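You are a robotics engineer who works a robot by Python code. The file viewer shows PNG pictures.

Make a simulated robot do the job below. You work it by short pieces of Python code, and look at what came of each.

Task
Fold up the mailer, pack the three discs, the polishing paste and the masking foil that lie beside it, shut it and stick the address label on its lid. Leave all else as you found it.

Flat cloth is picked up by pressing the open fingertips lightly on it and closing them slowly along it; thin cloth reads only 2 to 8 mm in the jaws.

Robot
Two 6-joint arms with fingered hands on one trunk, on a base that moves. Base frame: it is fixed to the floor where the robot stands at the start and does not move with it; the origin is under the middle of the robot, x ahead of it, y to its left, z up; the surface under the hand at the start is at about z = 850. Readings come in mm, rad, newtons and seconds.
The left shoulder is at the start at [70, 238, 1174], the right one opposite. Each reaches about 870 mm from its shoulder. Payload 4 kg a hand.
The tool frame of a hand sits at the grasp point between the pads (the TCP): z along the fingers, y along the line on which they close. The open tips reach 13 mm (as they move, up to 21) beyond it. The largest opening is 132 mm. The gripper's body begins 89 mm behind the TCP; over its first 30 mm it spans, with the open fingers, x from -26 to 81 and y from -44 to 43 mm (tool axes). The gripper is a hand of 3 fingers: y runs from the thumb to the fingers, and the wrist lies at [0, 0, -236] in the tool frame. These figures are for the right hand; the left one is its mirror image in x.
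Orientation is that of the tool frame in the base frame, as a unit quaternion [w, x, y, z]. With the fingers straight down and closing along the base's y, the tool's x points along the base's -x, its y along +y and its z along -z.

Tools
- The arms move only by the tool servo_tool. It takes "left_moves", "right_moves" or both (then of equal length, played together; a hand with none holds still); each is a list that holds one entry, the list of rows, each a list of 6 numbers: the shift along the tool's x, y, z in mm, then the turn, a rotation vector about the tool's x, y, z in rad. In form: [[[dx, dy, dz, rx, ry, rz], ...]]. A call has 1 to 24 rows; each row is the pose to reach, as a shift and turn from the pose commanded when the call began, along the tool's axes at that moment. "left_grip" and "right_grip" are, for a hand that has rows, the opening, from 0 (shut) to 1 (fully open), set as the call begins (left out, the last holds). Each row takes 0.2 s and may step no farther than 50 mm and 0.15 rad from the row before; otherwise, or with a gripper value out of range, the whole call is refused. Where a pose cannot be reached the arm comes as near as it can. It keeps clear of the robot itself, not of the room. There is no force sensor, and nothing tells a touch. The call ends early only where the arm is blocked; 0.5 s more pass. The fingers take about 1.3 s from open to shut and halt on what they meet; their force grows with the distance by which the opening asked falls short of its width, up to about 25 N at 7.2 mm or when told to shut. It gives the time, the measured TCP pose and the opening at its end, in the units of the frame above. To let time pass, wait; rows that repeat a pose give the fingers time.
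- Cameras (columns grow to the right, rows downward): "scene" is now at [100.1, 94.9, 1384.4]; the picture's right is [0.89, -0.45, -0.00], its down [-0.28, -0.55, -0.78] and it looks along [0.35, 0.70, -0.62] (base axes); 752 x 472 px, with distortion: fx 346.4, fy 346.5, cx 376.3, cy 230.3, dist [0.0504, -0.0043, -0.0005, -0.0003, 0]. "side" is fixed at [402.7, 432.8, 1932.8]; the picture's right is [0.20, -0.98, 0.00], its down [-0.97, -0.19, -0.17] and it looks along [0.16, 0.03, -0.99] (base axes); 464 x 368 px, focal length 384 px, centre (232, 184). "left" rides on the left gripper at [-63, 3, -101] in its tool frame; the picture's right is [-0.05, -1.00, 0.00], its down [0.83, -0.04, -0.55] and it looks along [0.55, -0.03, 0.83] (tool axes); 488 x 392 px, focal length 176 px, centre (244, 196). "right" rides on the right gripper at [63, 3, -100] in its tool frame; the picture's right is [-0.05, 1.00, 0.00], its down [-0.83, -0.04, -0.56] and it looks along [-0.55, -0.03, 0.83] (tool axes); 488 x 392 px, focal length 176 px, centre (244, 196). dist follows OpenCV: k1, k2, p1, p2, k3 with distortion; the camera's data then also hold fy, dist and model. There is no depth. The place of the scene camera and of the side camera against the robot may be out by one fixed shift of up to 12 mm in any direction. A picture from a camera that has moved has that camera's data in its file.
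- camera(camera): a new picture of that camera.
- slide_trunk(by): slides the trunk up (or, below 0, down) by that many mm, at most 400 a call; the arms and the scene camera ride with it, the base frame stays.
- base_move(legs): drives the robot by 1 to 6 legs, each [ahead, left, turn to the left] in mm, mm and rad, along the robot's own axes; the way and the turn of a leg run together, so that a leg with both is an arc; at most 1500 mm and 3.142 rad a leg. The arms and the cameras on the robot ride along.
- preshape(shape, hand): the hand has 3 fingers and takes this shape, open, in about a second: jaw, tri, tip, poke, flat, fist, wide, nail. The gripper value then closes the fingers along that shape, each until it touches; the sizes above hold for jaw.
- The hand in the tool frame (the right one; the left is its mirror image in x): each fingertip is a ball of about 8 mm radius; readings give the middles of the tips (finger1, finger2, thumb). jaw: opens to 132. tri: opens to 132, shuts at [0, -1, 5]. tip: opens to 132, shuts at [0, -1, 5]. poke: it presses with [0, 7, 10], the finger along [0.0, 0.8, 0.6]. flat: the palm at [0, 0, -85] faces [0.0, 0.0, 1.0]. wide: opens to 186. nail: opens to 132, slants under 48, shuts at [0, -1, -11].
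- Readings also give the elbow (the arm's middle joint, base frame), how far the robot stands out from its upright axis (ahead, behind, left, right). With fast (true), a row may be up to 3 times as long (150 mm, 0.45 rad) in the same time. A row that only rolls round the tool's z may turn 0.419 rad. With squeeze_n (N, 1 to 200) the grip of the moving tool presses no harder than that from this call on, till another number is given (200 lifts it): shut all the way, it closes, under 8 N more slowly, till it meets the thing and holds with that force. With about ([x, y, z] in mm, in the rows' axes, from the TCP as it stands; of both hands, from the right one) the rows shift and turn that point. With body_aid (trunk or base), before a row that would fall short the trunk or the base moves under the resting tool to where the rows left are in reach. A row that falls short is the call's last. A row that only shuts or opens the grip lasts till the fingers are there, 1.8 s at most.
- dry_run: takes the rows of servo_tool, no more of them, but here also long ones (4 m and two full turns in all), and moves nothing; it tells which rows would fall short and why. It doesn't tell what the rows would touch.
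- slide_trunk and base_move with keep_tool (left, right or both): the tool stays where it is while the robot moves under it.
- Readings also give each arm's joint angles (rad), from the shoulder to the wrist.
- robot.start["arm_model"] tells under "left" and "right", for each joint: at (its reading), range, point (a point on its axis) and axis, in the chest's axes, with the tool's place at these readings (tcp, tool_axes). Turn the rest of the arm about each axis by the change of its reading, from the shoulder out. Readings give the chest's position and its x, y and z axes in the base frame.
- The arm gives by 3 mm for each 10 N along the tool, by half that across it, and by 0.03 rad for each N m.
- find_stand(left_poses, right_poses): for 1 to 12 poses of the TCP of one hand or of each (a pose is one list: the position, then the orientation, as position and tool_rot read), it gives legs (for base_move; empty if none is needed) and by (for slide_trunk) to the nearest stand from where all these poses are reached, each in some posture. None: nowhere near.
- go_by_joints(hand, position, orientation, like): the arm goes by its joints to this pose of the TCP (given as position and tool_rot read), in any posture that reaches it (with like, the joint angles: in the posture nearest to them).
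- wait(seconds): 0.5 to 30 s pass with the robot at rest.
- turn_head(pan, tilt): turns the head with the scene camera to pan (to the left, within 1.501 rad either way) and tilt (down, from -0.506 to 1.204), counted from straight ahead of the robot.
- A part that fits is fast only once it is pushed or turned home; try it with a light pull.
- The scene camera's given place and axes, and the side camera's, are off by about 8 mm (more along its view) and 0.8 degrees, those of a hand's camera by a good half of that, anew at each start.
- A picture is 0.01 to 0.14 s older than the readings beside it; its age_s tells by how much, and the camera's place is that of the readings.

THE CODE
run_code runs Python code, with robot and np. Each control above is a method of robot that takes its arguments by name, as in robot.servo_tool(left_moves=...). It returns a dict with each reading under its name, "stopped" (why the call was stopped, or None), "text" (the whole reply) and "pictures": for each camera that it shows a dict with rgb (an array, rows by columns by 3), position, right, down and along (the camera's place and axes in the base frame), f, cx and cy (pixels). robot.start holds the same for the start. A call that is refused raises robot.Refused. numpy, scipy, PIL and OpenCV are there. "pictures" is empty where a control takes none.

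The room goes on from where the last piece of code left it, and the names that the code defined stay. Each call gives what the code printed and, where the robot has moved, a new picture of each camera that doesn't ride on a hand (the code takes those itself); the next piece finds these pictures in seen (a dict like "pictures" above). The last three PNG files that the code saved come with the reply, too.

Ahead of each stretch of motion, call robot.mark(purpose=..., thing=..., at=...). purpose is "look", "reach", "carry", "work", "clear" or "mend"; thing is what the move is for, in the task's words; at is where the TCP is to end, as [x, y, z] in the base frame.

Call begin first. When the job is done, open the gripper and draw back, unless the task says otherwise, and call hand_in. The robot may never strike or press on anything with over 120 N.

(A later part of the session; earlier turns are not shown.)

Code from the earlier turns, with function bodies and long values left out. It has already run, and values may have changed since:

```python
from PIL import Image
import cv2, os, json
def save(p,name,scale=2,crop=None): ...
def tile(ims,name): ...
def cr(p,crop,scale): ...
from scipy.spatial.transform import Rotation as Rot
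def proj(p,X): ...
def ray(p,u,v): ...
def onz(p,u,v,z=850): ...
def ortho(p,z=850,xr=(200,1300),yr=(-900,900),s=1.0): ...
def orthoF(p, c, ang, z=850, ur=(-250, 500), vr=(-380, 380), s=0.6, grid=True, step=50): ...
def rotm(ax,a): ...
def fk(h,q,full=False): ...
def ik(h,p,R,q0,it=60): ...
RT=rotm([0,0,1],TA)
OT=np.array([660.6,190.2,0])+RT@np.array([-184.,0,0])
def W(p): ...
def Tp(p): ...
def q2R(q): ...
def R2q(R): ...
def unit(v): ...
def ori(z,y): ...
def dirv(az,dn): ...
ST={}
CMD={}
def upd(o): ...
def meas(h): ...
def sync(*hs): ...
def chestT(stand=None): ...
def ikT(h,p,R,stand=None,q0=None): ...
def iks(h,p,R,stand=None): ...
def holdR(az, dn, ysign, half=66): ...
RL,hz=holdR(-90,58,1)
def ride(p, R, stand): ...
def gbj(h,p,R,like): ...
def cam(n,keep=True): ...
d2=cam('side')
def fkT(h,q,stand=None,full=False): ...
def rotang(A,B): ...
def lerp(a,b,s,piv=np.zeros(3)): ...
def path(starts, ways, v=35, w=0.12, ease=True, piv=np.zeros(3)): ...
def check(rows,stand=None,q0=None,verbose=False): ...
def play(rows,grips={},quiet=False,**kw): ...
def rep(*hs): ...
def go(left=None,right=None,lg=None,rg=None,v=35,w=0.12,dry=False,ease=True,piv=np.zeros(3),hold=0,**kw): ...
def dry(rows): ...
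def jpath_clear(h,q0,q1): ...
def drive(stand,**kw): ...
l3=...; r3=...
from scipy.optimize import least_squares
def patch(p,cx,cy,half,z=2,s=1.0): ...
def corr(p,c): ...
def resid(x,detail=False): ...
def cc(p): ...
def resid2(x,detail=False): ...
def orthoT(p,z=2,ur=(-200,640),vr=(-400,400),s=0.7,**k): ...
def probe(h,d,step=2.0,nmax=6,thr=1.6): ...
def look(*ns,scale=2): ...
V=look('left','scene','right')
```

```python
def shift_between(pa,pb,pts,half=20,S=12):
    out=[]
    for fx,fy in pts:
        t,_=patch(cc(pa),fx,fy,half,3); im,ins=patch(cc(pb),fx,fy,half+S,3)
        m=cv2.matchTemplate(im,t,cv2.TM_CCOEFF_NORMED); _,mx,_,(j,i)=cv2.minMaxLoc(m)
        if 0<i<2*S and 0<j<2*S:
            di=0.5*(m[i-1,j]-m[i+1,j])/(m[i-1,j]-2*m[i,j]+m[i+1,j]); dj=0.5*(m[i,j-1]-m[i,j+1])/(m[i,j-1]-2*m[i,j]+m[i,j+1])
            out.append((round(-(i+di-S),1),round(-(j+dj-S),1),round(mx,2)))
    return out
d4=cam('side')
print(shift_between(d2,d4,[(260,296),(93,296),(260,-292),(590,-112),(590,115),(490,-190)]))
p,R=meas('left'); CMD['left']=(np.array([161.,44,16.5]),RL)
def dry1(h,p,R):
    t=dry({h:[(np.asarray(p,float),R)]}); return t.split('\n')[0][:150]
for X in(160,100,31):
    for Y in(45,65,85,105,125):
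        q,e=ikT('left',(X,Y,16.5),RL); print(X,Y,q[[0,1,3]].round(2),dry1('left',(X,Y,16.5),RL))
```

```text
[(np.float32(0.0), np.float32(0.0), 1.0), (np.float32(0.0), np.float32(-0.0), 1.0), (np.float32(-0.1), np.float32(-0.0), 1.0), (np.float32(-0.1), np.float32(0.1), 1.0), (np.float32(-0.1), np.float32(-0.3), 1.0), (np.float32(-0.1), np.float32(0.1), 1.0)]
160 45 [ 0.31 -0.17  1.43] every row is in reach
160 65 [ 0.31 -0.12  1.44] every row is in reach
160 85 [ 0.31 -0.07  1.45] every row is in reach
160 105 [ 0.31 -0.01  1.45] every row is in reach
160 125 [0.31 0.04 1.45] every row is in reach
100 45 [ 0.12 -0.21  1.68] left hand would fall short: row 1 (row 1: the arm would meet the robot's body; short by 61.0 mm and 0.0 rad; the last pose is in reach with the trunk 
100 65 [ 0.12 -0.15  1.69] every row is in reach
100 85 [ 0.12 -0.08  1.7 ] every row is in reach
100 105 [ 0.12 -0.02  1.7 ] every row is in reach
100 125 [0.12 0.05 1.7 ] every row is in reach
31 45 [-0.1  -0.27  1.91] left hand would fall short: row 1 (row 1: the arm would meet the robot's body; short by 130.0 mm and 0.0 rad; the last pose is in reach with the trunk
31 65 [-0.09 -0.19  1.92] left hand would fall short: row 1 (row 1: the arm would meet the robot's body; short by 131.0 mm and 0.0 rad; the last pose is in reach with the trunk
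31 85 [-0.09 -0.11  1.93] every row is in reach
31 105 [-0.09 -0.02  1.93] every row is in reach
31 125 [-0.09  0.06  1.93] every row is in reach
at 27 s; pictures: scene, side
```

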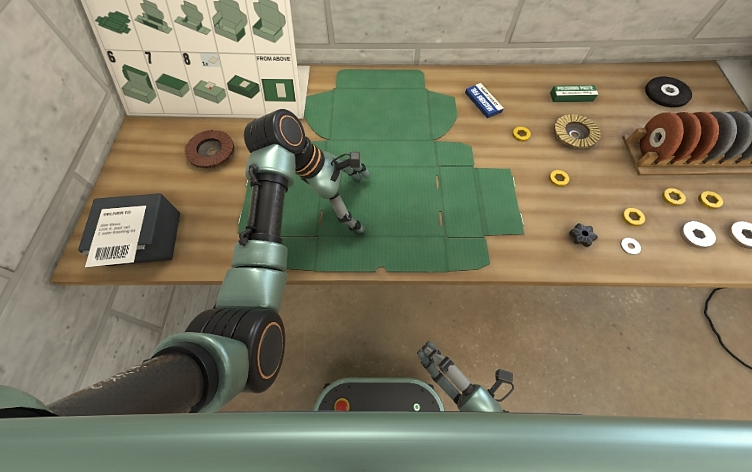

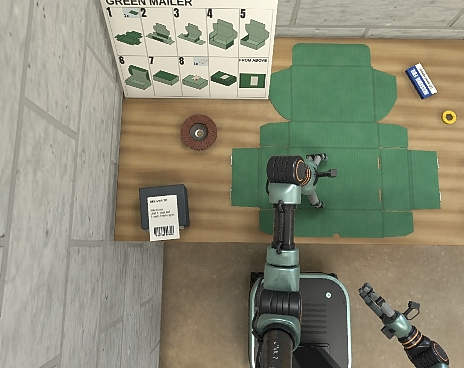

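```python
l5=V['left']; r5=V['right']
tile([cr(l3,(335,170,445,280),6),cr(l5,(325,170,465,280),6)],'a.png')
tile([cr(r5,(140,155,350,290),7)],'b.png')
tile([cr(r3,(195,35,275,160),8),cr(V['scene'],(340,200,380,245),16)],'c.png')
def ontool(p,u,v,x):
    q=cc(p); P,R=p['tool']; d=R.T@ray(q,u,v); o=R.T@(q['position']-P); return (o+d*(x-o[0])/d[0]).round(1)
for nm,p,pts in(('132 thumb',l3,[(763,404,-11),(805,484,-12)]),('132 fing',l3,[(228,350,-22),(168,432,-23)]),('113 thumb',l5,[(747,408,-11),(836,492,-12)]),('113 fing',l5,[(237,350,-22),(150,440,-23)]),('0 thumb',r5,[(446,397,11),(343,450,12)]),('0 fing',r5,[(552,352,22),(643,404,23)])):
    print(nm,[ontool(p,u/2-0.5,v/2-0.5,x).tolist() for u,v,x in pts])
```

```text
132 thumb [[-11.0, -65.8, -20.8], [-12.0, -54.4, -49.7]]
132 fing [[-22.0, 65.9, -24.8], [-23.0, 56.4, -54.5]]
113 thumb [[-11.0, -60.7, -20.5], [-12.0, -59.5, -49.4]]
113 fing [[-22.0, 65.9, -21.2], [-23.0, 59.4, -53.9]]
0 thumb [[11.0, -15.7, -18.0], [12.0, -39.0, -41.0]]
0 fing [[22.0, 16.5, -13.3], [23.0, 32.2, -42.4]]
at 27 s; pictures: a.png, b.png, c.png
```

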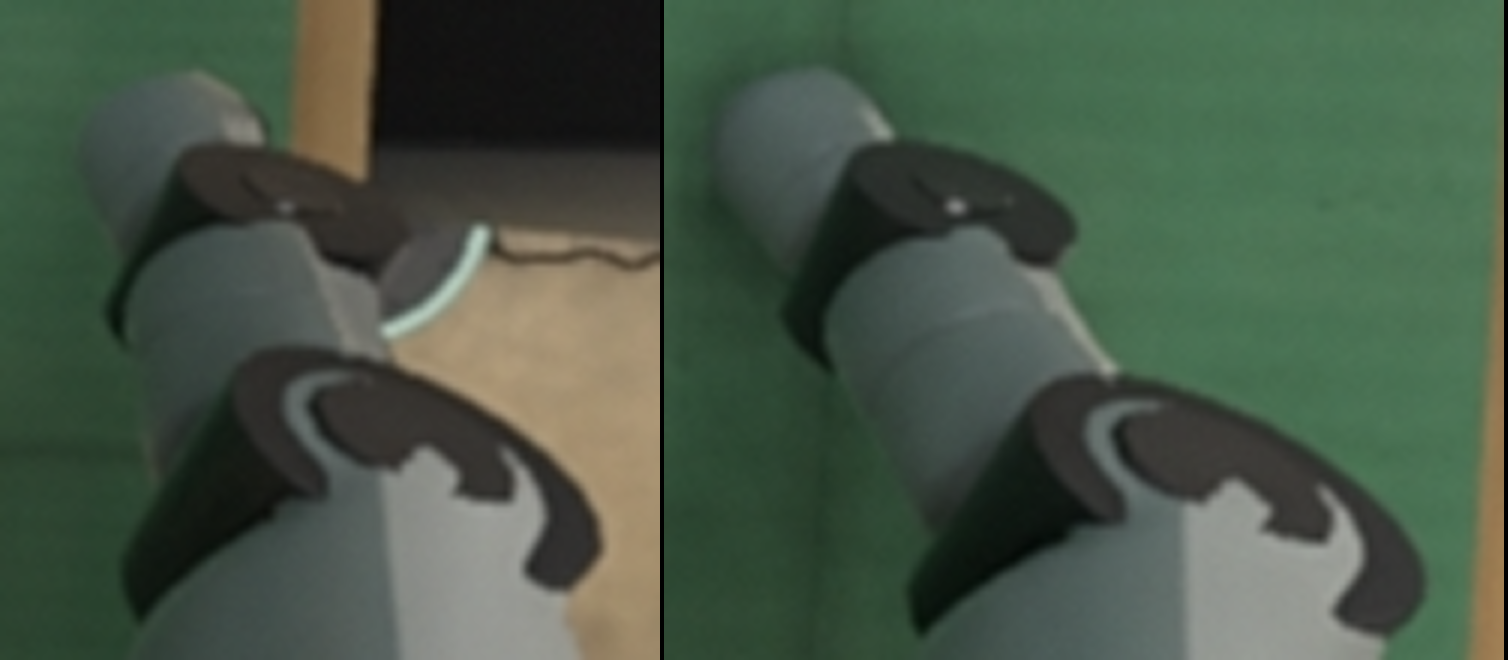

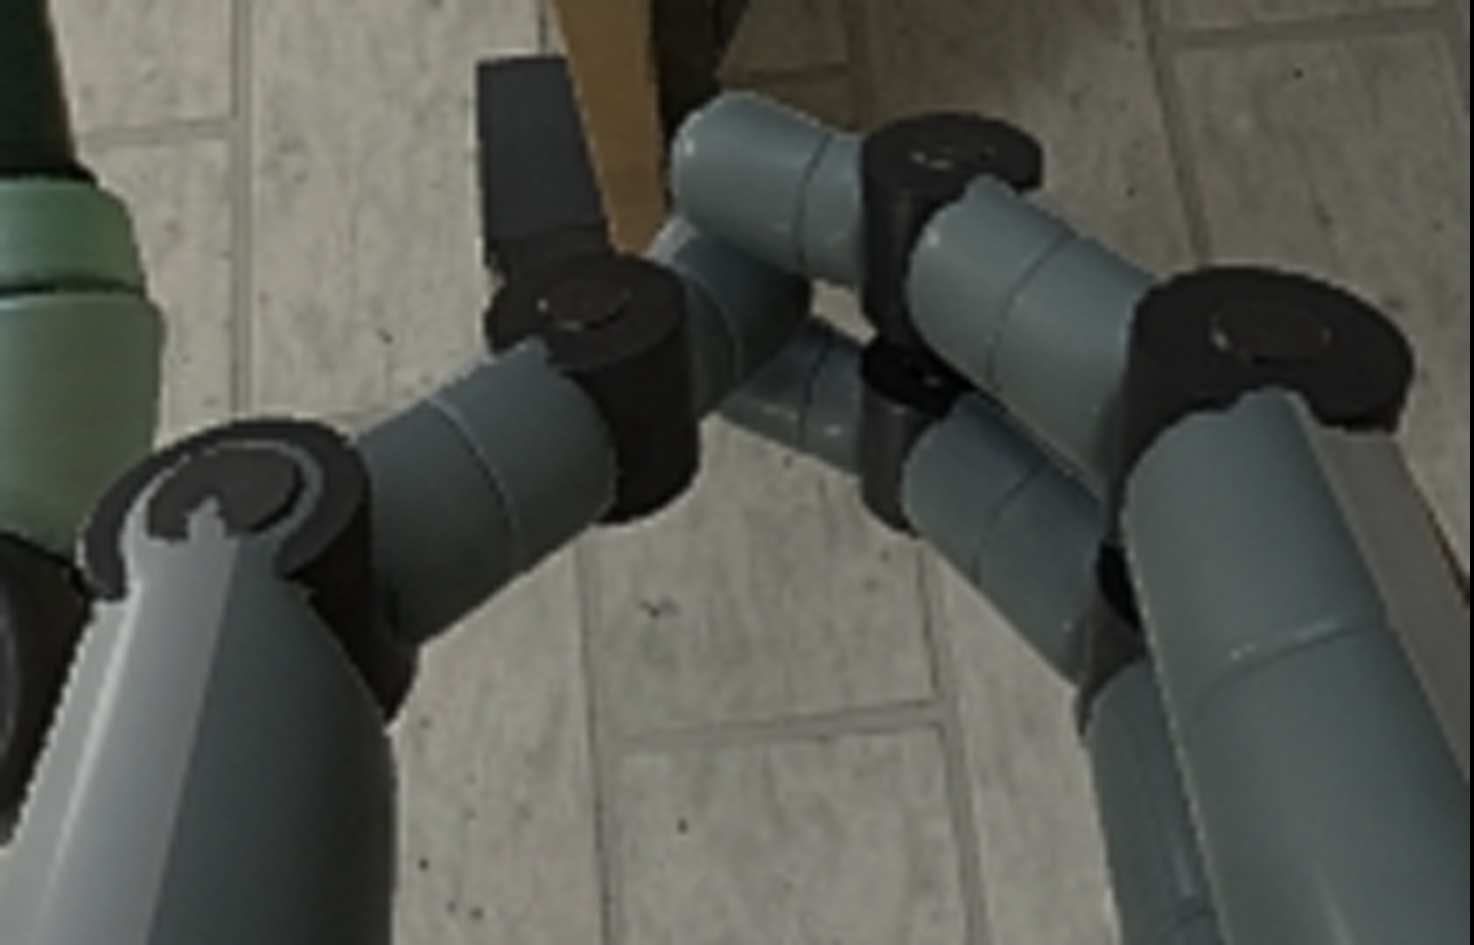

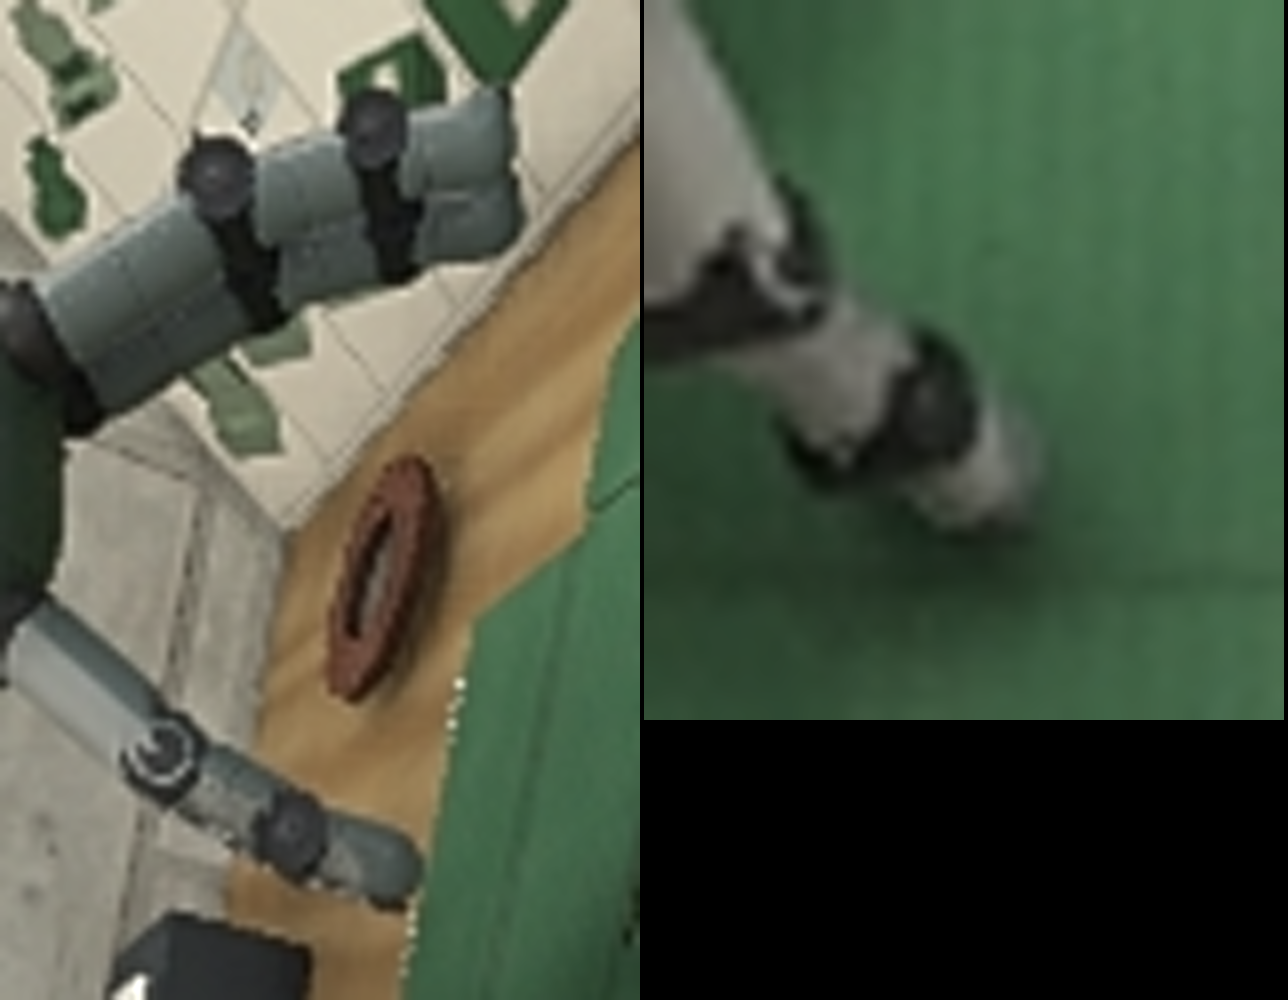

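```python
def play(rows,grips={},quiet=False,**kw):
    n=len(next(iter(rows.values()))); k=int(np.ceil(n/24)); idx=np.array_split(np.arange(n),k)
    for ci,ii in enumerate(idx):
        args=dict(kw)
        for h,rs in rows.items():
            p0,R0=CMD[h]
            args[h+'_moves']=[[np.r_[R0.T@(rs[i][0]-p0),Rot.from_matrix(R0.T@rs[i][1]).as_rotvec()].round(5).tolist() for i in ii]]
            if h in grips and ci==0: args[h+'_grip']=float(np.clip(grips[h]/132,0,1))
        o=robot.servo_tool(**args); upd(o)
        for h,rs in rows.items(): CMD[h]=rs[ii[-1]]
        if o['stopped'] or 'out of reach' in o['text'] or 'short' in o['text']:
            print('STOPPED',o['stopped']); print(o['text']); sync(*rows.keys()); raise RuntimeError('stopped')
    if not quiet: rep(*rows.keys())
    return o
def dryok(rows):
    n=len(next(iter(rows.values()))); idx=np.unique(np.linspace(0,n-1,min(n,24)).round().astype(int))
    t=dry({h:[rs[i] for i in idx] for h,rs in rows.items()})
    ok='short' not in t
    if not ok: print(t)
    return ok
def go(left=None,right=None,lg=None,rg=None,v=35,w=0.12,test=False,ease=True,piv=np.zeros(3),hold=0,**kw):
    ways={h:x for h,x in(('left',left),('right',right)) if x is not None}
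    rows=path(CMD,ways,v,w,ease,piv)
    for h in rows: rows[h]+= [rows[h][-1]]*hold
    ok=dryok(rows)
    if test or not ok: check(rows)
    if test: return rows
    if not ok: raise RuntimeError('not reachable')
    return play(rows,{h:g for h,g in(('left',lg),('right',rg)) if g is not None},**kw)
RL,hz=holdR(-90,58,1,74.5); print(hz)
robot.mark(purpose="mend",thing="mailer",at=W([177,82,17]).tolist())
CMD['left']=(np.array([162.,45.5,16.5]),CMD['left'][1])
go(left=[((163,48,30),RL),((177,80,30),RL)],lg=132,v=15)
sync('left')
go(left=[((177,82,15.5),RL)],v=8)
robot.mark(purpose="work",thing="mailer (draw it over the table edge)",at=W([31,82,17]).tolist())
go(left=[((152,82,15.5),RL)],v=9)
d5=cam('side'); print(shift_between(d2,d5,[(260,296),(93,296),(260,-292),(590,-112),(590,115),(490,-190)],S=35))
V=look('left')
```

```text
15.01166862526626
 left: t=28.9 at [176.5  80.8  28.3] dev [-0.5  0.8 -1.7] rot [-0.1  0.  -0.2] w=130.0
 left: t=29.4 at [178.1  80.8  17.7] dev [ 1.1 -1.2  2.2] rot [-0.2 -0.   0.4] w=130.0
 left: t=30.7 at [152.   81.   18.1] dev [ 0.  -1.   2.6] rot [-0.   0.3  0.5] w=131.5
[(np.float32(-19.5), np.float32(-1.1), 0.99), (np.float32(-19.7), np.float32(-1.5), 0.99), (np.float32(-18.5), np.float32(-0.5), 1.0), (np.float32(-19.4), np.float32(0.4), 1.0), (np.float32(-19.4), np.float32(-0.2), 1.0), (np.float32(-18.8), np.float32(-0.2), 0.99)]
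at 31 s; pictures: scene, side, a.png
```

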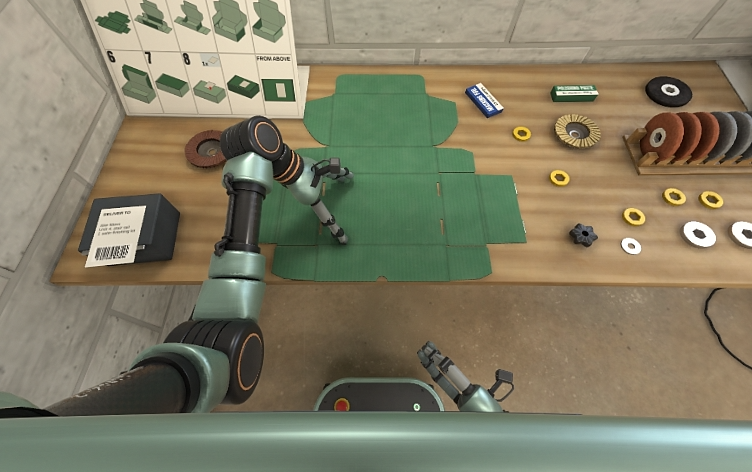

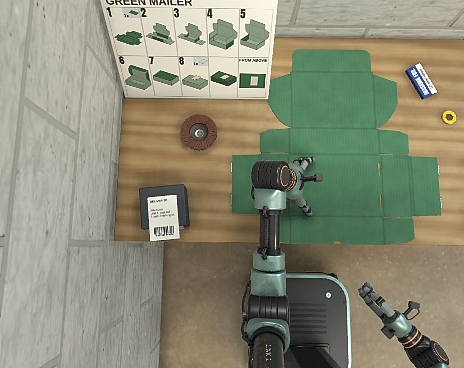

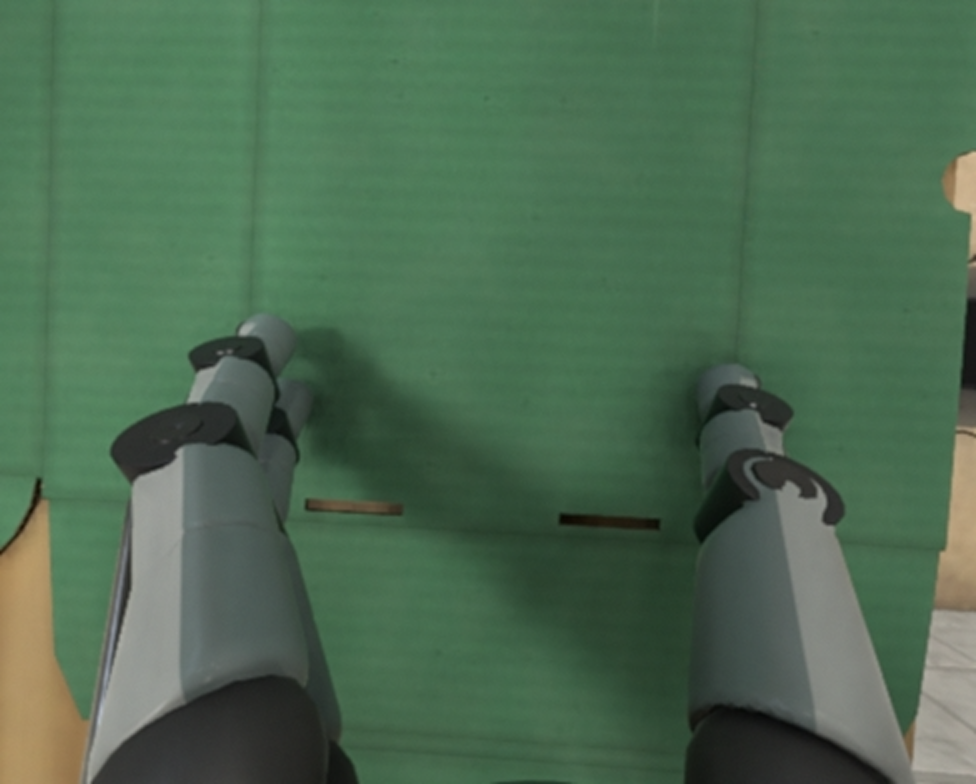

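```python
def blankpose(p,guess,feats=None,S=25):
    # flat blank: match corner patches against the first side picture
    feats=feats or [(260,296),(93,296),(260,-292),(93,-292),(590,-112),(590,115),(490,-190),(344,-125),(224,-125),(130,-125)]
    A=[];B=[]
    for fx,fy in feats:
        t,_=patch(cc(d2),fx,fy,18,3); gx,gy=fx+guess[0]-177,fy+guess[1]-1.5
        im,ins=patch(cc(p),gx,gy,18+S,3); m=cv2.matchTemplate(im,t,cv2.TM_CCOEFF_NORMED); _,mx,_,(j,i)=cv2.minMaxLoc(m)
        if mx>0.88 and 0<i<2*S and 0<j<2*S: A.append((fx-177,fy-1.5)); B.append((gx-(i-S),gy-(j-S)))
    A=np.array(A,float);B=np.array(B,float); a=A-A.mean(0); b=B-B.mean(0)
    th=np.arctan2((a[:,0]*b[:,1]-a[:,1]*b[:,0]).sum(),(a*b).sum()); c=B.mean(0)-rotm([0,0,1],th)[:2,:2]@A.mean(0)
    return c.round(1),round(np.degrees(th),2),len(A)
go(left=[((92,82,15.5),RL)],v=15)
d6=cam('side'); print(blankpose(d6,(103,0)))
```

```text
left: t=32.1 at [90.2 81.5 17.8] dev [-1.8 -0.5  2.3] rot [-0.1  0.4  0.4] w=131.4
(array([79., -1.]), np.float64(0.0), 1)
at 32 s; pictures: scene, side
```

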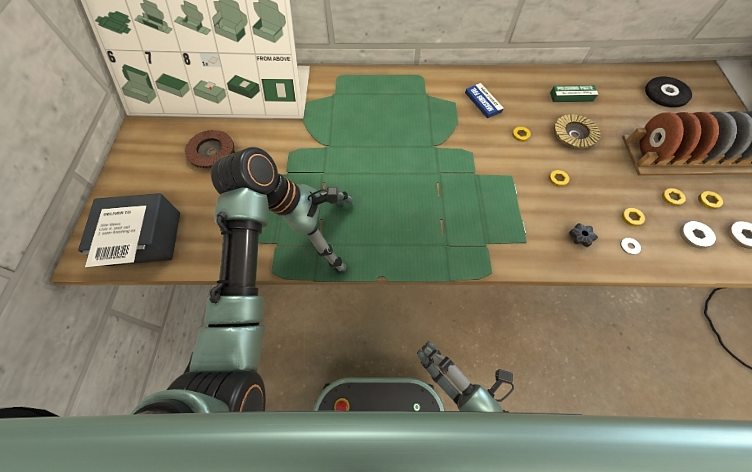

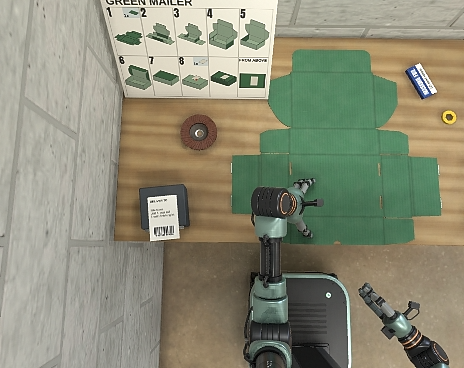

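```python
print(blankpose(d6,(158,0))); print(ST['left_fingertips'])
V=look('left','right'); s=cam('scene'); save(s,'c.png',6,(230,55,480,200))
```

```text
(array([156.8,   0.7]), np.float64(0.14), 9)
[[-11.6, 74.2, 5.1], [12.1, 73.7, 4.8], [0.2, -75.0, 4.2]]
at 32 s; pictures: a.png, b.png, c.png
```

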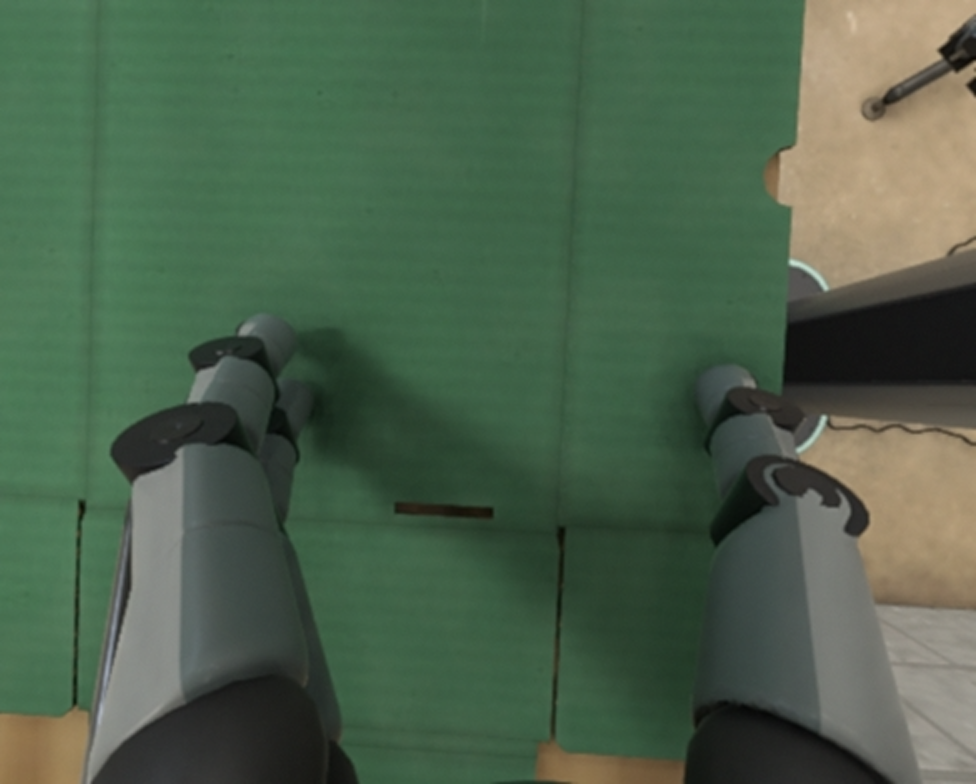

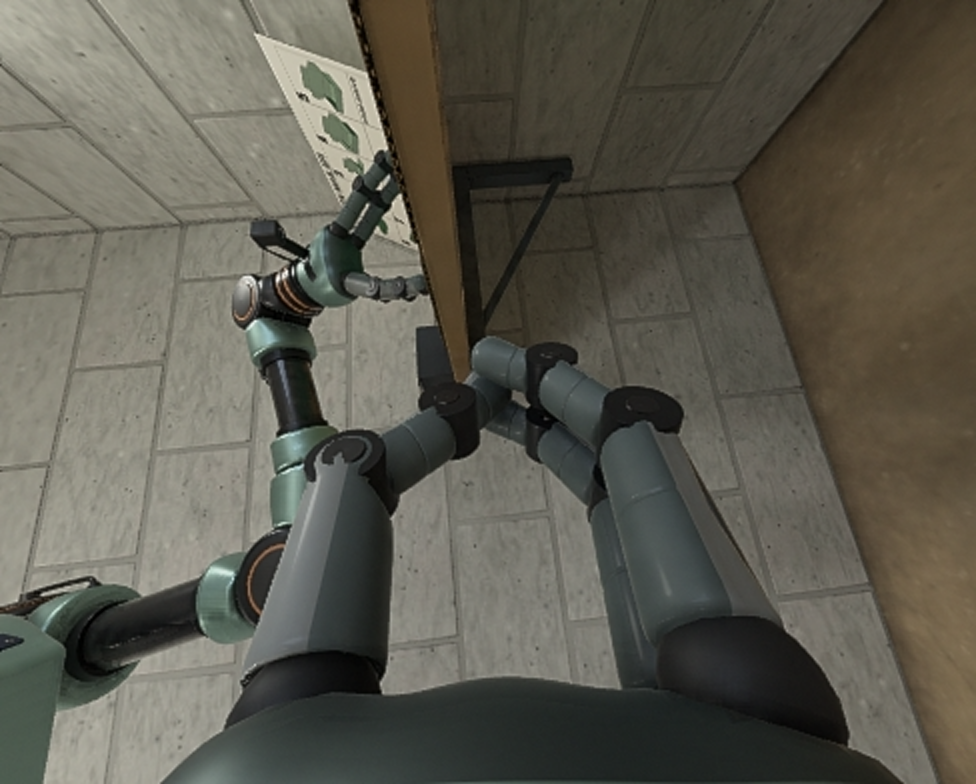

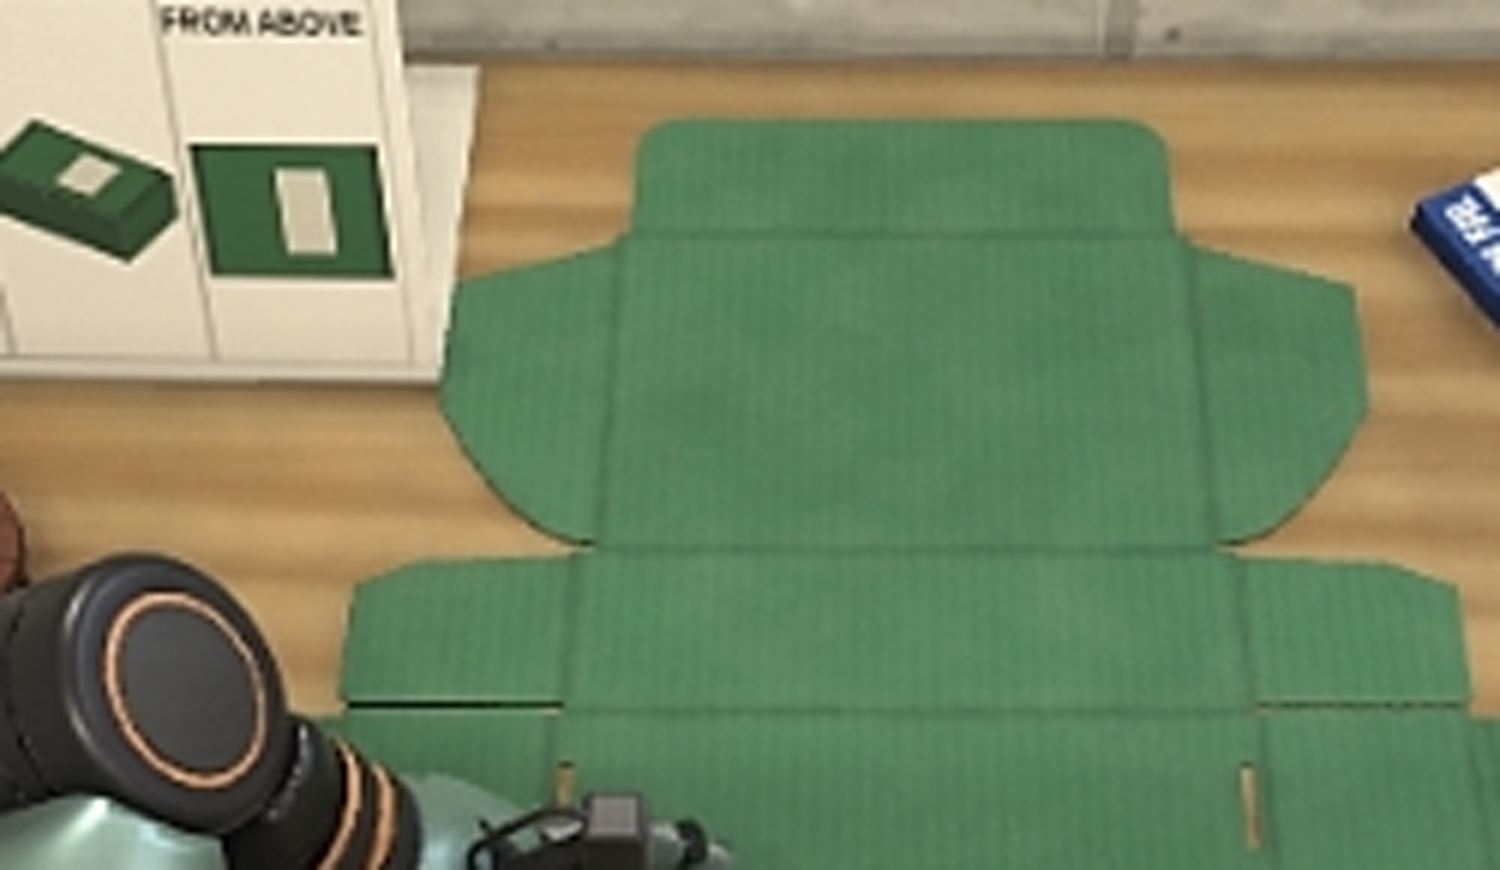

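```python
BX=np.array([156.8,0.7])
F1=np.array([12,38,5.])
def ballpose(b,R,f): return (np.asarray(b,float)-R@f,R)
R0=ori(dirv(28,0),(0,0,-1))
robot.mark(purpose="reach",thing="mailer's front wall",at=W(ballpose((-22,-95,-16),R0,F1)[0]).tolist())
p1=ballpose((-70,-95,-30),ori(dirv(35,2),(0,0,-1)),F1); p2=ballpose((-35,-95,-20),R0,F1); p3=ballpose((-24,-95,-16),R0,F1)
go(left=[((95,82,30),RL),((171,82,30),RL),((171,82,15),RL)],right=[p1,p2,p3],rg=60,v=22,hold=2)
print(ST['right_fingertips'])
V=look('right','left')
```

```text
left: t=34.4 at [169.9  81.6  17.8] dev [-1.1 -0.4  2.8] rot [-0.   0.3  0.3] w=130.9
 right: t=34.4 at [-33.9 -87.   21.3] dev [ 0.2 -0.3 -0.7] rot [-0.2 -0.   0.1] w=60.5
[[12.3, 38.4, 4.4], [-12.2, 38.1, 4.5], [-0.3, -39.5, 3.9]]
at 34 s; pictures: scene, side, a.png, b.png
```

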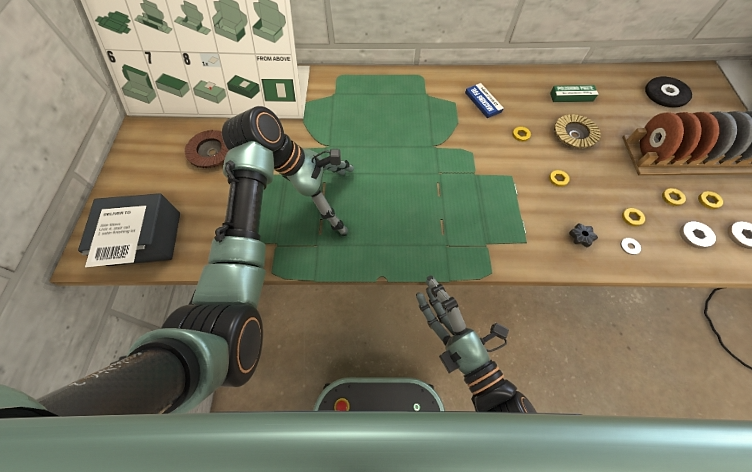

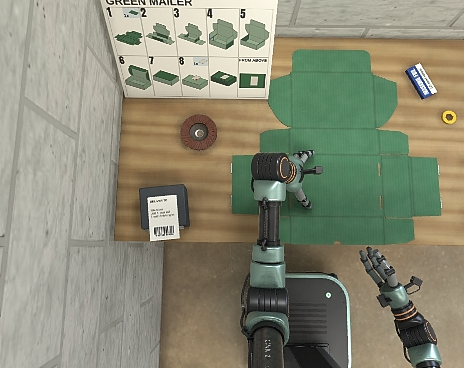

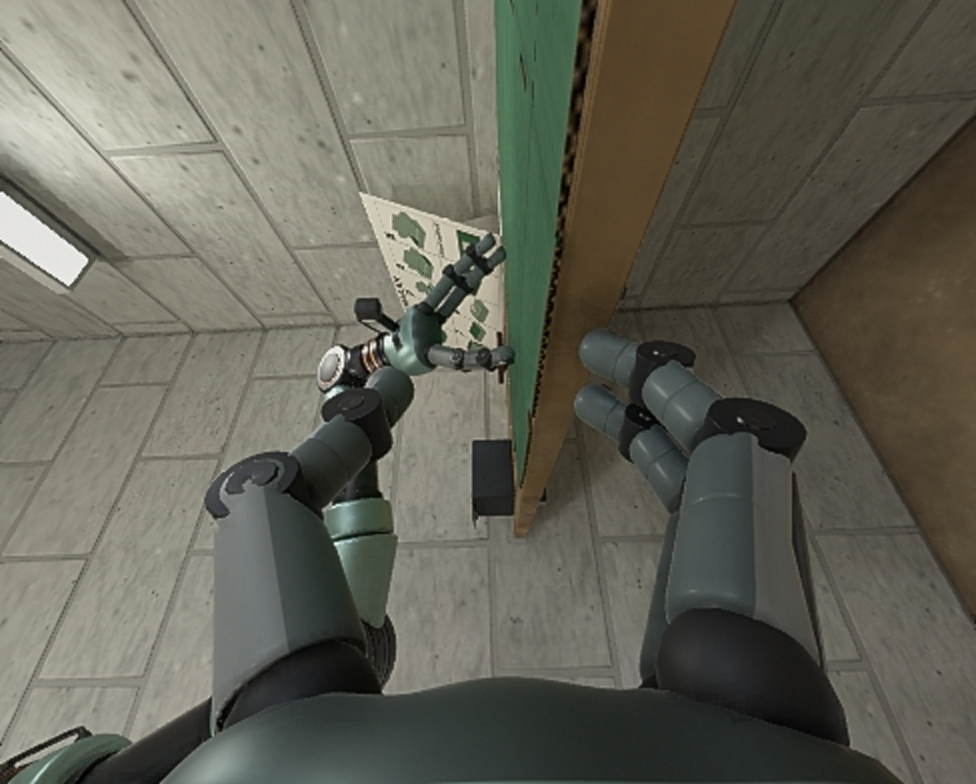

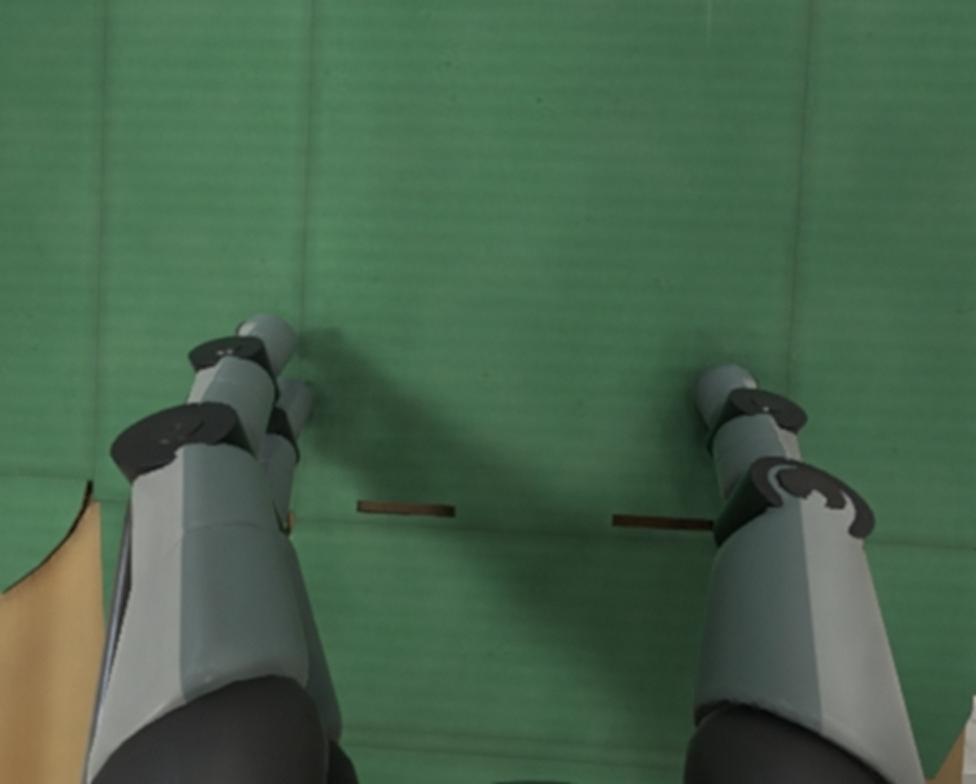

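```python
F1=np.array([12.3,38.3,4.5])
def Rr(az,dn): return ori(dirv(az,dn),(0,0,-1))
robot.mark(purpose="work",thing="mailer's front wall",at=W(ballpose((9.5,-95,24),Rr(32,14),F1)[0]).tolist())
way=[ballpose((-13.2,-95,-13),R0,F1),ballpose((-13,-95,4),R0,F1),ballpose((-10,-95,11.5),Rr(29,4),F1),ballpose((-3,-95,16.5),Rr(30,9),F1),ballpose((9.5,-95,24),Rr(32,14),F1)]
go(right=way,v=6,w=0.05,piv=F1)
V=look('right','left')
```

```text
right hand would fall short: row 10, 11, 12 (row 10: the arm would meet the robot's body; short by 4.0 mm and 0.017 rad; the last pose is in reach with the trunk moved by 50.0 mm; with body_aid the robot looks for a place from which the rows are in reach)
right fingertips at the last pose, as now bent (base frame): [[508.0, 64.0, 874.0], [492.0, 82.0, 874.0], [512.0, 85.0, 949.0]]
 check right: n=12 err=0.1 margin=0.22 jump=0.15 end=[-0.74, -0.18, 0.0, 2.06, 1.37, -0.63, 1.47]
Traceback (most recent call last):
  File "code32", line 6, in <module>
    go(right=way,v=6,w=0.05,piv=F1)
    ~~^^^^^^^^^^^^^^^^^^^^^^^^^^^^^
  File "code28", line 29, in go
    if not ok: raise RuntimeError('not reachable')
               ^^^^^^^^^^^^^^^^^^^^^^^^^^^^^^^^^^^
RuntimeError: not reachable
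at 34 s; pictures: scene, side
```

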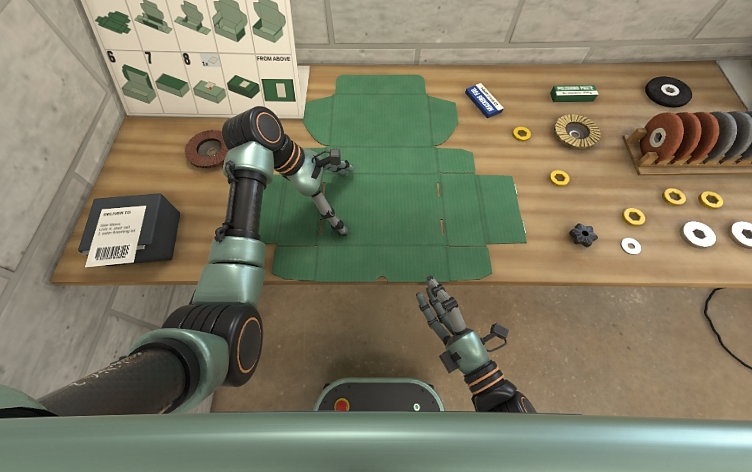

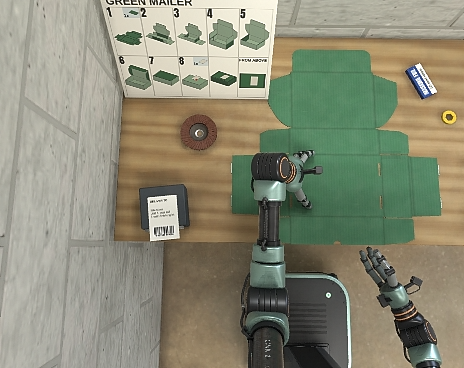

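```python
way=[ballpose((-13.2,-95,-13),Rr(30,0),F1),ballpose((-13,-95,4),Rr(32,1),F1),ballpose((-10,-95,11.5),Rr(35,4),F1),ballpose((-3,-95,16.5),Rr(37,9),F1),ballpose((9.5,-95,24),Rr(40,13),F1)]
go(right=way,v=6,w=0.05,piv=F1)
V=look('right','left')
```

```text
right: t=37.2 at [  2.5 -83.8  60.9] dev [-2.3 -0.9 -1.4] rot [-0.1  0.6 -0.3] w=59.8
at 37 s; pictures: scene, side, a.png, b.png
```

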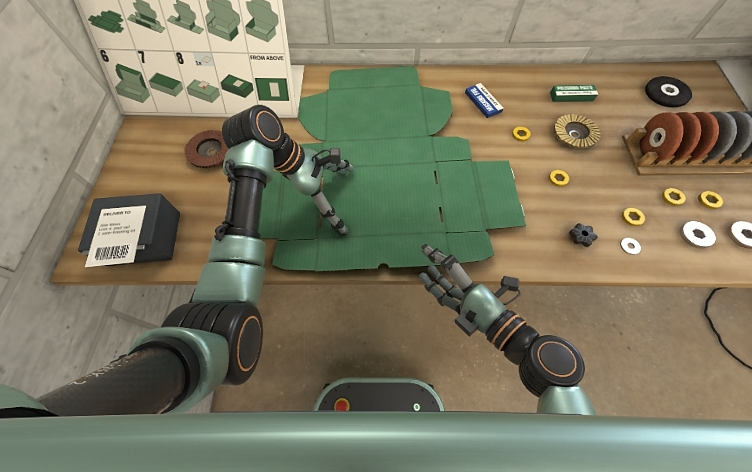

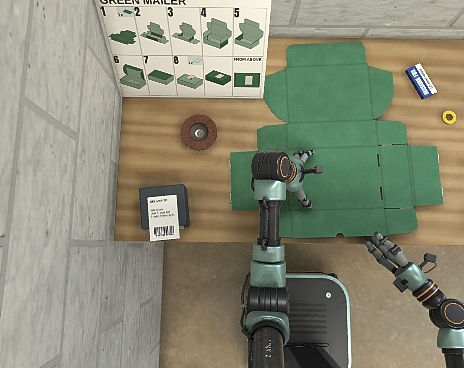

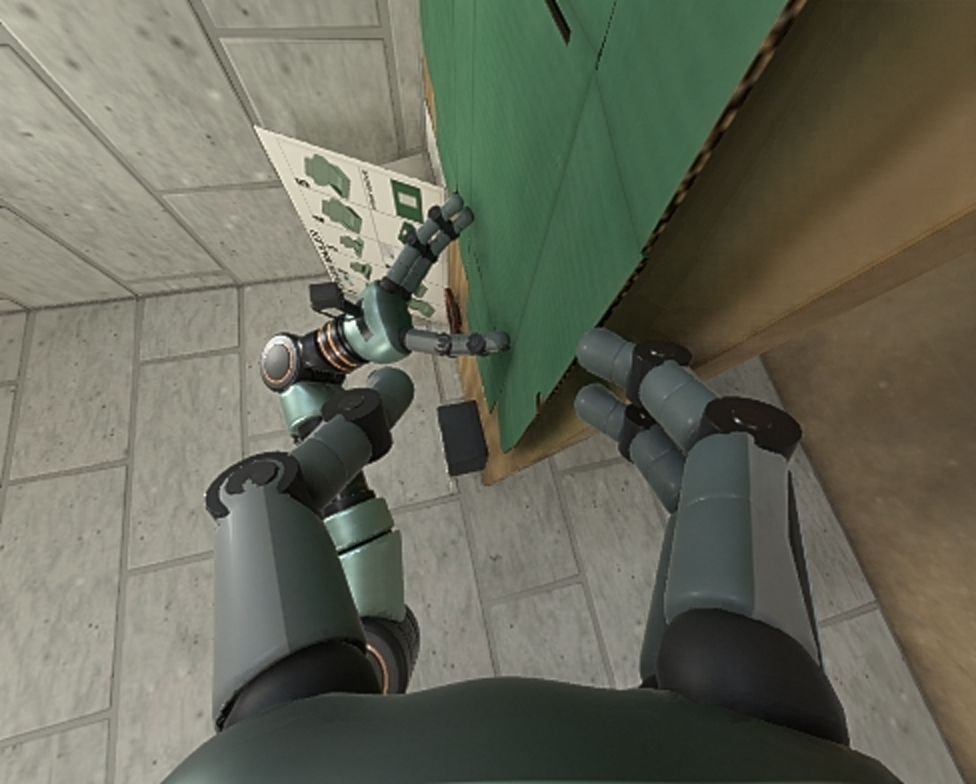

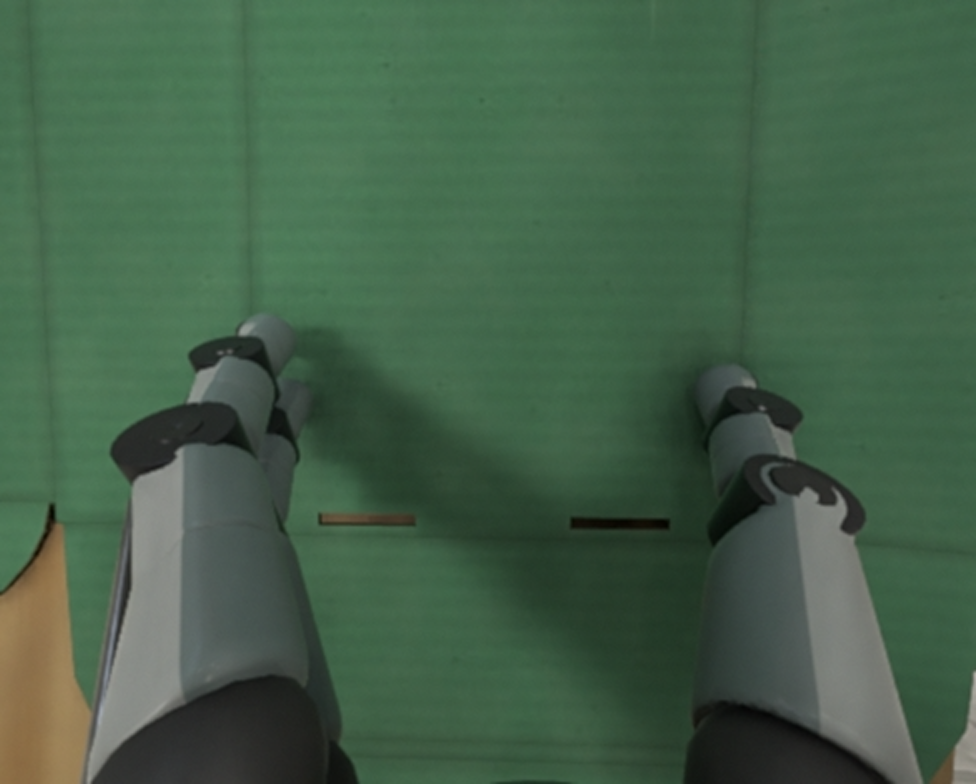

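```python
def mir(P,sx=1,sy=1): return [(x*sx,y*sy) for x,y in P]
ear=[(93,130),(93,213),(95,215),(149,215),(161,190),(165,130)]
wing=[(169,123),(173,138),(185,155),(210,174),(243,190.5),(312,190.5),(336,123)]
PAN={'base':(None,None,None,[(-89,-133),(89,-133),(89,133),(-89,133)]),
 'F':('base',(-89,0),(0,1,0),[(-89,-130),(-89,130),(-167,130),(-167,-130)]),
 'B':('base',(89,0),(0,-1,0),[(89,-130),(89,130),(167,130),(167,-130)]),
 'lid':('B',(167,0),(0,-1,0),[(167,-123),(167,123),(343,123),(343,-123)]),
 'tuck':('lid',(343,0),(0,-1,0),[(343,-117),(343,117),(399,117),(410,112),(415,100),(415,-100),(410,-112),(399,-117)])}
for s,n in((1,'L'),(-1,'R')):
    PAN['eF'+n]=('F',(0,130*s),(s,0,0),mir(ear,-1,s)); PAN['eB'+n]=('B',(0,130*s),(s,0,0),mir(ear,1,s))
    PAN['w'+n]=('lid',(0,123*s),(s,0,0),mir(wing,1,s))
    PAN['o'+n]=('base',(0,133*s),(s,0,0),mir([(-90.5,133),(90.5,133),(90.5,211),(-90.5,211)],1,s))
    PAN['s'+n]=('o'+n,(0,211*s),(s,0,0),mir([(-86.5,211),(86.5,211),(86.5,217.5),(-86.5,217.5)],1,s))
    PAN['i'+n]=('s'+n,(0,217.5*s),(s,0,0),mir([(-86,217.5),(86,217.5),(83.5,295),(-83.5,295)],1,s))
BOX=dict(x=172.,y=5.,z=2.,yaw=2.,pitch=0.,roll=0.,**{k:0. for k in PAN if k!='base'})
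def frames(S):
    Rb=Rot.from_euler('ZYX',[S['yaw'],S['pitch'],S['roll']],degrees=True).as_matrix(); Fr={'base':(np.array([S['x'],S['y'],S['z']]),Rb)}
    for k,(par,hp,ax,_) in PAN.items():
        if par is None: continue
        t,R=Fr[par]; Rh=rotm(ax,np.radians(S[k])); h=np.array([*hp,0.])
        Fr[k]=(t+R@(h-Rh@h),R@Rh)
    return Fr
def bp(k,x,y,z=0,S=None):
    t,R=frames(S or BOX)[k]; return t+R@np.array([x,y,z],float)
def TW(P): return OT+np.asarray(P)@RT.T
SLOTS=[[(sx*29,sy*127),(sx*66,sy*127)] for sx in(1,-1) for sy in(1,-1)]
def edge_samples(step=9):
    out=[]
    for k,(par,hp,ax,P) in PAN.items():
        P=np.array(P,float)
        for a,b in zip(P,np.roll(P,-1,0)):
            L=np.linalg.norm(b-a)
            if L<7: continue
            n=max(1,int(L/step))
            for s in (np.arange(n)+0.5)/n: out.append((k,a+(b-a)*s,(b-a)/L))
    return out
ES=edge_samples(); ESK=np.array([e[0] for e in ES]); ESP=np.array([[*e[1],0] for e in ES]); ESD=np.array([[*e[2],0] for e in ES])
def espts(S):
    Fr=frames(S); P=np.zeros_like(ESP); D=np.zeros_like(ESP)
    for k,(t,R) in Fr.items():
        m=ESK==k; P[m]=t+ESP[m]@R.T; D[m]=ESD[m]@R.T
    return P,D
def inpoly(Q,P):
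    P=np.array(P,float); ins=np.zeros(len(Q),bool)
    for a,b in zip(P,np.roll(P,-1,0)):
        if a[1]==b[1]: continue
        ins^=((a[1]>Q[:,1])!=(b[1]>Q[:,1]))&(Q[:,0]<(b[0]-a[0])*(Q[:,1]-a[1])/(b[1]-a[1])+a[0])
    return ins
def visible(S,P,c):
    vis=np.ones(len(P),bool)
    for k,(t,R) in frames(S).items():
        a=(c-t)@R; b=(P-t)@R; den=a[2]-b[:,2]; den[np.abs(den)<1e-9]=1e-9; s=a[2]/den
        Q=a+(b-a)*s[:,None]; far=(1-s)*np.linalg.norm(b-a,axis=1)
        vis&=~((s>0)&(far>3)&inpoly(Q,PAN[k][3]))
    return vis
def overlay(p,S=None,scale=3,crop=None,pts=None):
    S=S or BOX; q=cc(p); im=cv2.resize(p['rgb'],None,fx=scale,fy=scale,interpolation=cv2.INTER_CUBIC)
    P,D=espts(S); vis=visible(S,P,Tp(q['position'])); uv=proj(q,TW(P))
    for (u,v),ok in zip(uv,vis):
        if ok and abs(u)<3000 and abs(v)<3000: cv2.circle(im,(int((u+.5)*scale),int((v+.5)*scale)),1,(255,40,255),-1)
    for X in (pts if pts is not None else []):
        u,v=proj(q,W(X)); cv2.circle(im,(int((u+.5)*scale),int((v+.5)*scale)),4,(255,0,0),1)
    if crop: im=im[crop[1]*scale:crop[3]*scale,crop[0]*scale:crop[2]*scale]
    return im
from scipy.ndimage import map_coordinates
def greenmask(rgb):
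    hsv=cv2.cvtColor(rgb,cv2.COLOR_RGB2HSV); return ((hsv[...,0]>50)&(hsv[...,0]<82)&(hsv[...,1]>70)&(hsv[...,2]>18)).astype(np.float32)
def fit(ps,free,S=None,rng=(10,7,4,3,2),sig={},verbose=True):
    S=dict(S or BOX); S0=dict(S); qs=[cc(p) for p in ps]
    G=[greenmask(p['rgb']) for p in ps]; I=[np.log(p['rgb'][...,1].astype(np.float32)+8) for p in ps]
    for R_ in rng:
        P,D=espts(S); M=[]
        for q,g,I_ in zip(qs,G,I):
            vis=visible(S,P,Tp(q['position'])); uv=proj(q,TW(P)); d=proj(q,TW(P+D))-uv; nn=np.linalg.norm(d,axis=1)+1e-9; n=np.stack([-d[:,1],d[:,0]],1)/nn[:,None]
            h,w=g.shape; vis&=(uv[:,0]>3)&(uv[:,0]<w-4)&(uv[:,1]>3)&(uv[:,1]<h-4)
            ts=np.arange(-R_-2,R_+2.01,0.5); X=uv[:,None,:]+ts[None,:,None]*n[:,None,:]
            smp=lambda A:map_coordinates(A,[X[...,1],X[...,0]],order=1,mode='nearest')
            gg=smp(g); ii=smp(I_)
            e1=np.abs(gg[:,8:]+gg[:,6:-2]+gg[:,5:-3]-gg[:,:-8]-gg[:,2:-6]-gg[:,3:-5])/3
            ing=np.maximum(gg[:,8:],gg[:,:-8]); both=np.minimum(gg[:,8:],gg[:,:-8])
            e2=np.abs(ii[:,6:-2]-ii[:,2:-6])*ing*2.5; e3=np.clip(np.minimum(ii[:,8:],ii[:,:-8])-ii[:,4:-4],0,1)*both*5
            sc=np.maximum(np.maximum(e1,np.clip(e2,0,0.8)),np.clip(e3,0,0.9))*(1-0.3*np.abs(ts[4:-4])/R_)
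            j=sc.argmax(1); best=sc.max(1); ok=vis&(best>0.2)
            M.append((np.where(ok)[0],(uv+ts[4:-4][j][:,None]*n)[ok],n[ok],best[ok]))
        def res(x):
            T=dict(S); T.update(zip(free,x)); P,_=espts(T)
            r=[((proj(q,TW(P[i]))-t)*n).sum(1)*np.sqrt(wt) for q,(i,t,n,wt) in zip(qs,M)]
            return np.r_[np.concatenate(r),[(T[k]-S0[k])/sig.get(k,25) for k in free]]
        so=least_squares(res,[S[k] for k in free],loss='cauchy',f_scale=max(0.6,R_/4)); S.update(zip(free,so.x))
    if verbose: print({k:round(float(S[k]),1) for k in free},'med',np.median(np.abs(so.fun)).round(2))
    return S
def show(ps,S=None,pts=None):
    ims=[]
    for p in ps:
        if p['name']=='scene': ims.append(overlay(p,S,3,(190,20,580,400),pts))
        elif p['name']=='side': ims.append(overlay(p,S,4,(215,25,464,310),pts))
        else: ims.append(overlay(p,S,2,None,pts))
    for im,f in zip(ims,'abc'): Image.fromarray(im).save(f+'.png')
def cams(*ns): return [cam(n) for n in ns]
ps=cams('scene','side','right','left')
BOX.update(x=175,y=5,z=10,yaw=2,roll=-4,pitch=3,F=10)
BOX=fit(ps,['x','y','z','yaw','pitch','roll','F','B','lid','oL','oR'],sig=dict(B=3,lid=3,oL=3,oR=3))
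def tipsT(h):
    p,R=meas(h); return np.array([p+R@np.array(t) for t in ST[h+'_fingertips']])
def inpanel(k,X,S=None):
    t,R=frames(S or BOX)[k]; return ((np.asarray(X)-t)@R).round(1)
print(inpanel('F',tipsT('right')),inpanel('base',tipsT('left')))
show(ps[:3])
```

```text
{'x': 177.8, 'y': 3.3, 'z': 7.2, 'yaw': 2.4, 'pitch': -0.1, 'roll': -1.7, 'F': 11.5, 'B': -0.1, 'lid': -0.8, 'oL': 2.1, 'oR': -0.8} med 0.3
[[-175.6  -91.6   -2.4]
 [-190.7  -72.9   -6.6]
 [-184.6  -74.2   71.6]] [[ 69.3  62.3  19.5]
 [ 69.9  82.9   7.7]
 [-79.2  78.4   8.9]]
at 37 s; pictures: a.png, b.png, c.png
```

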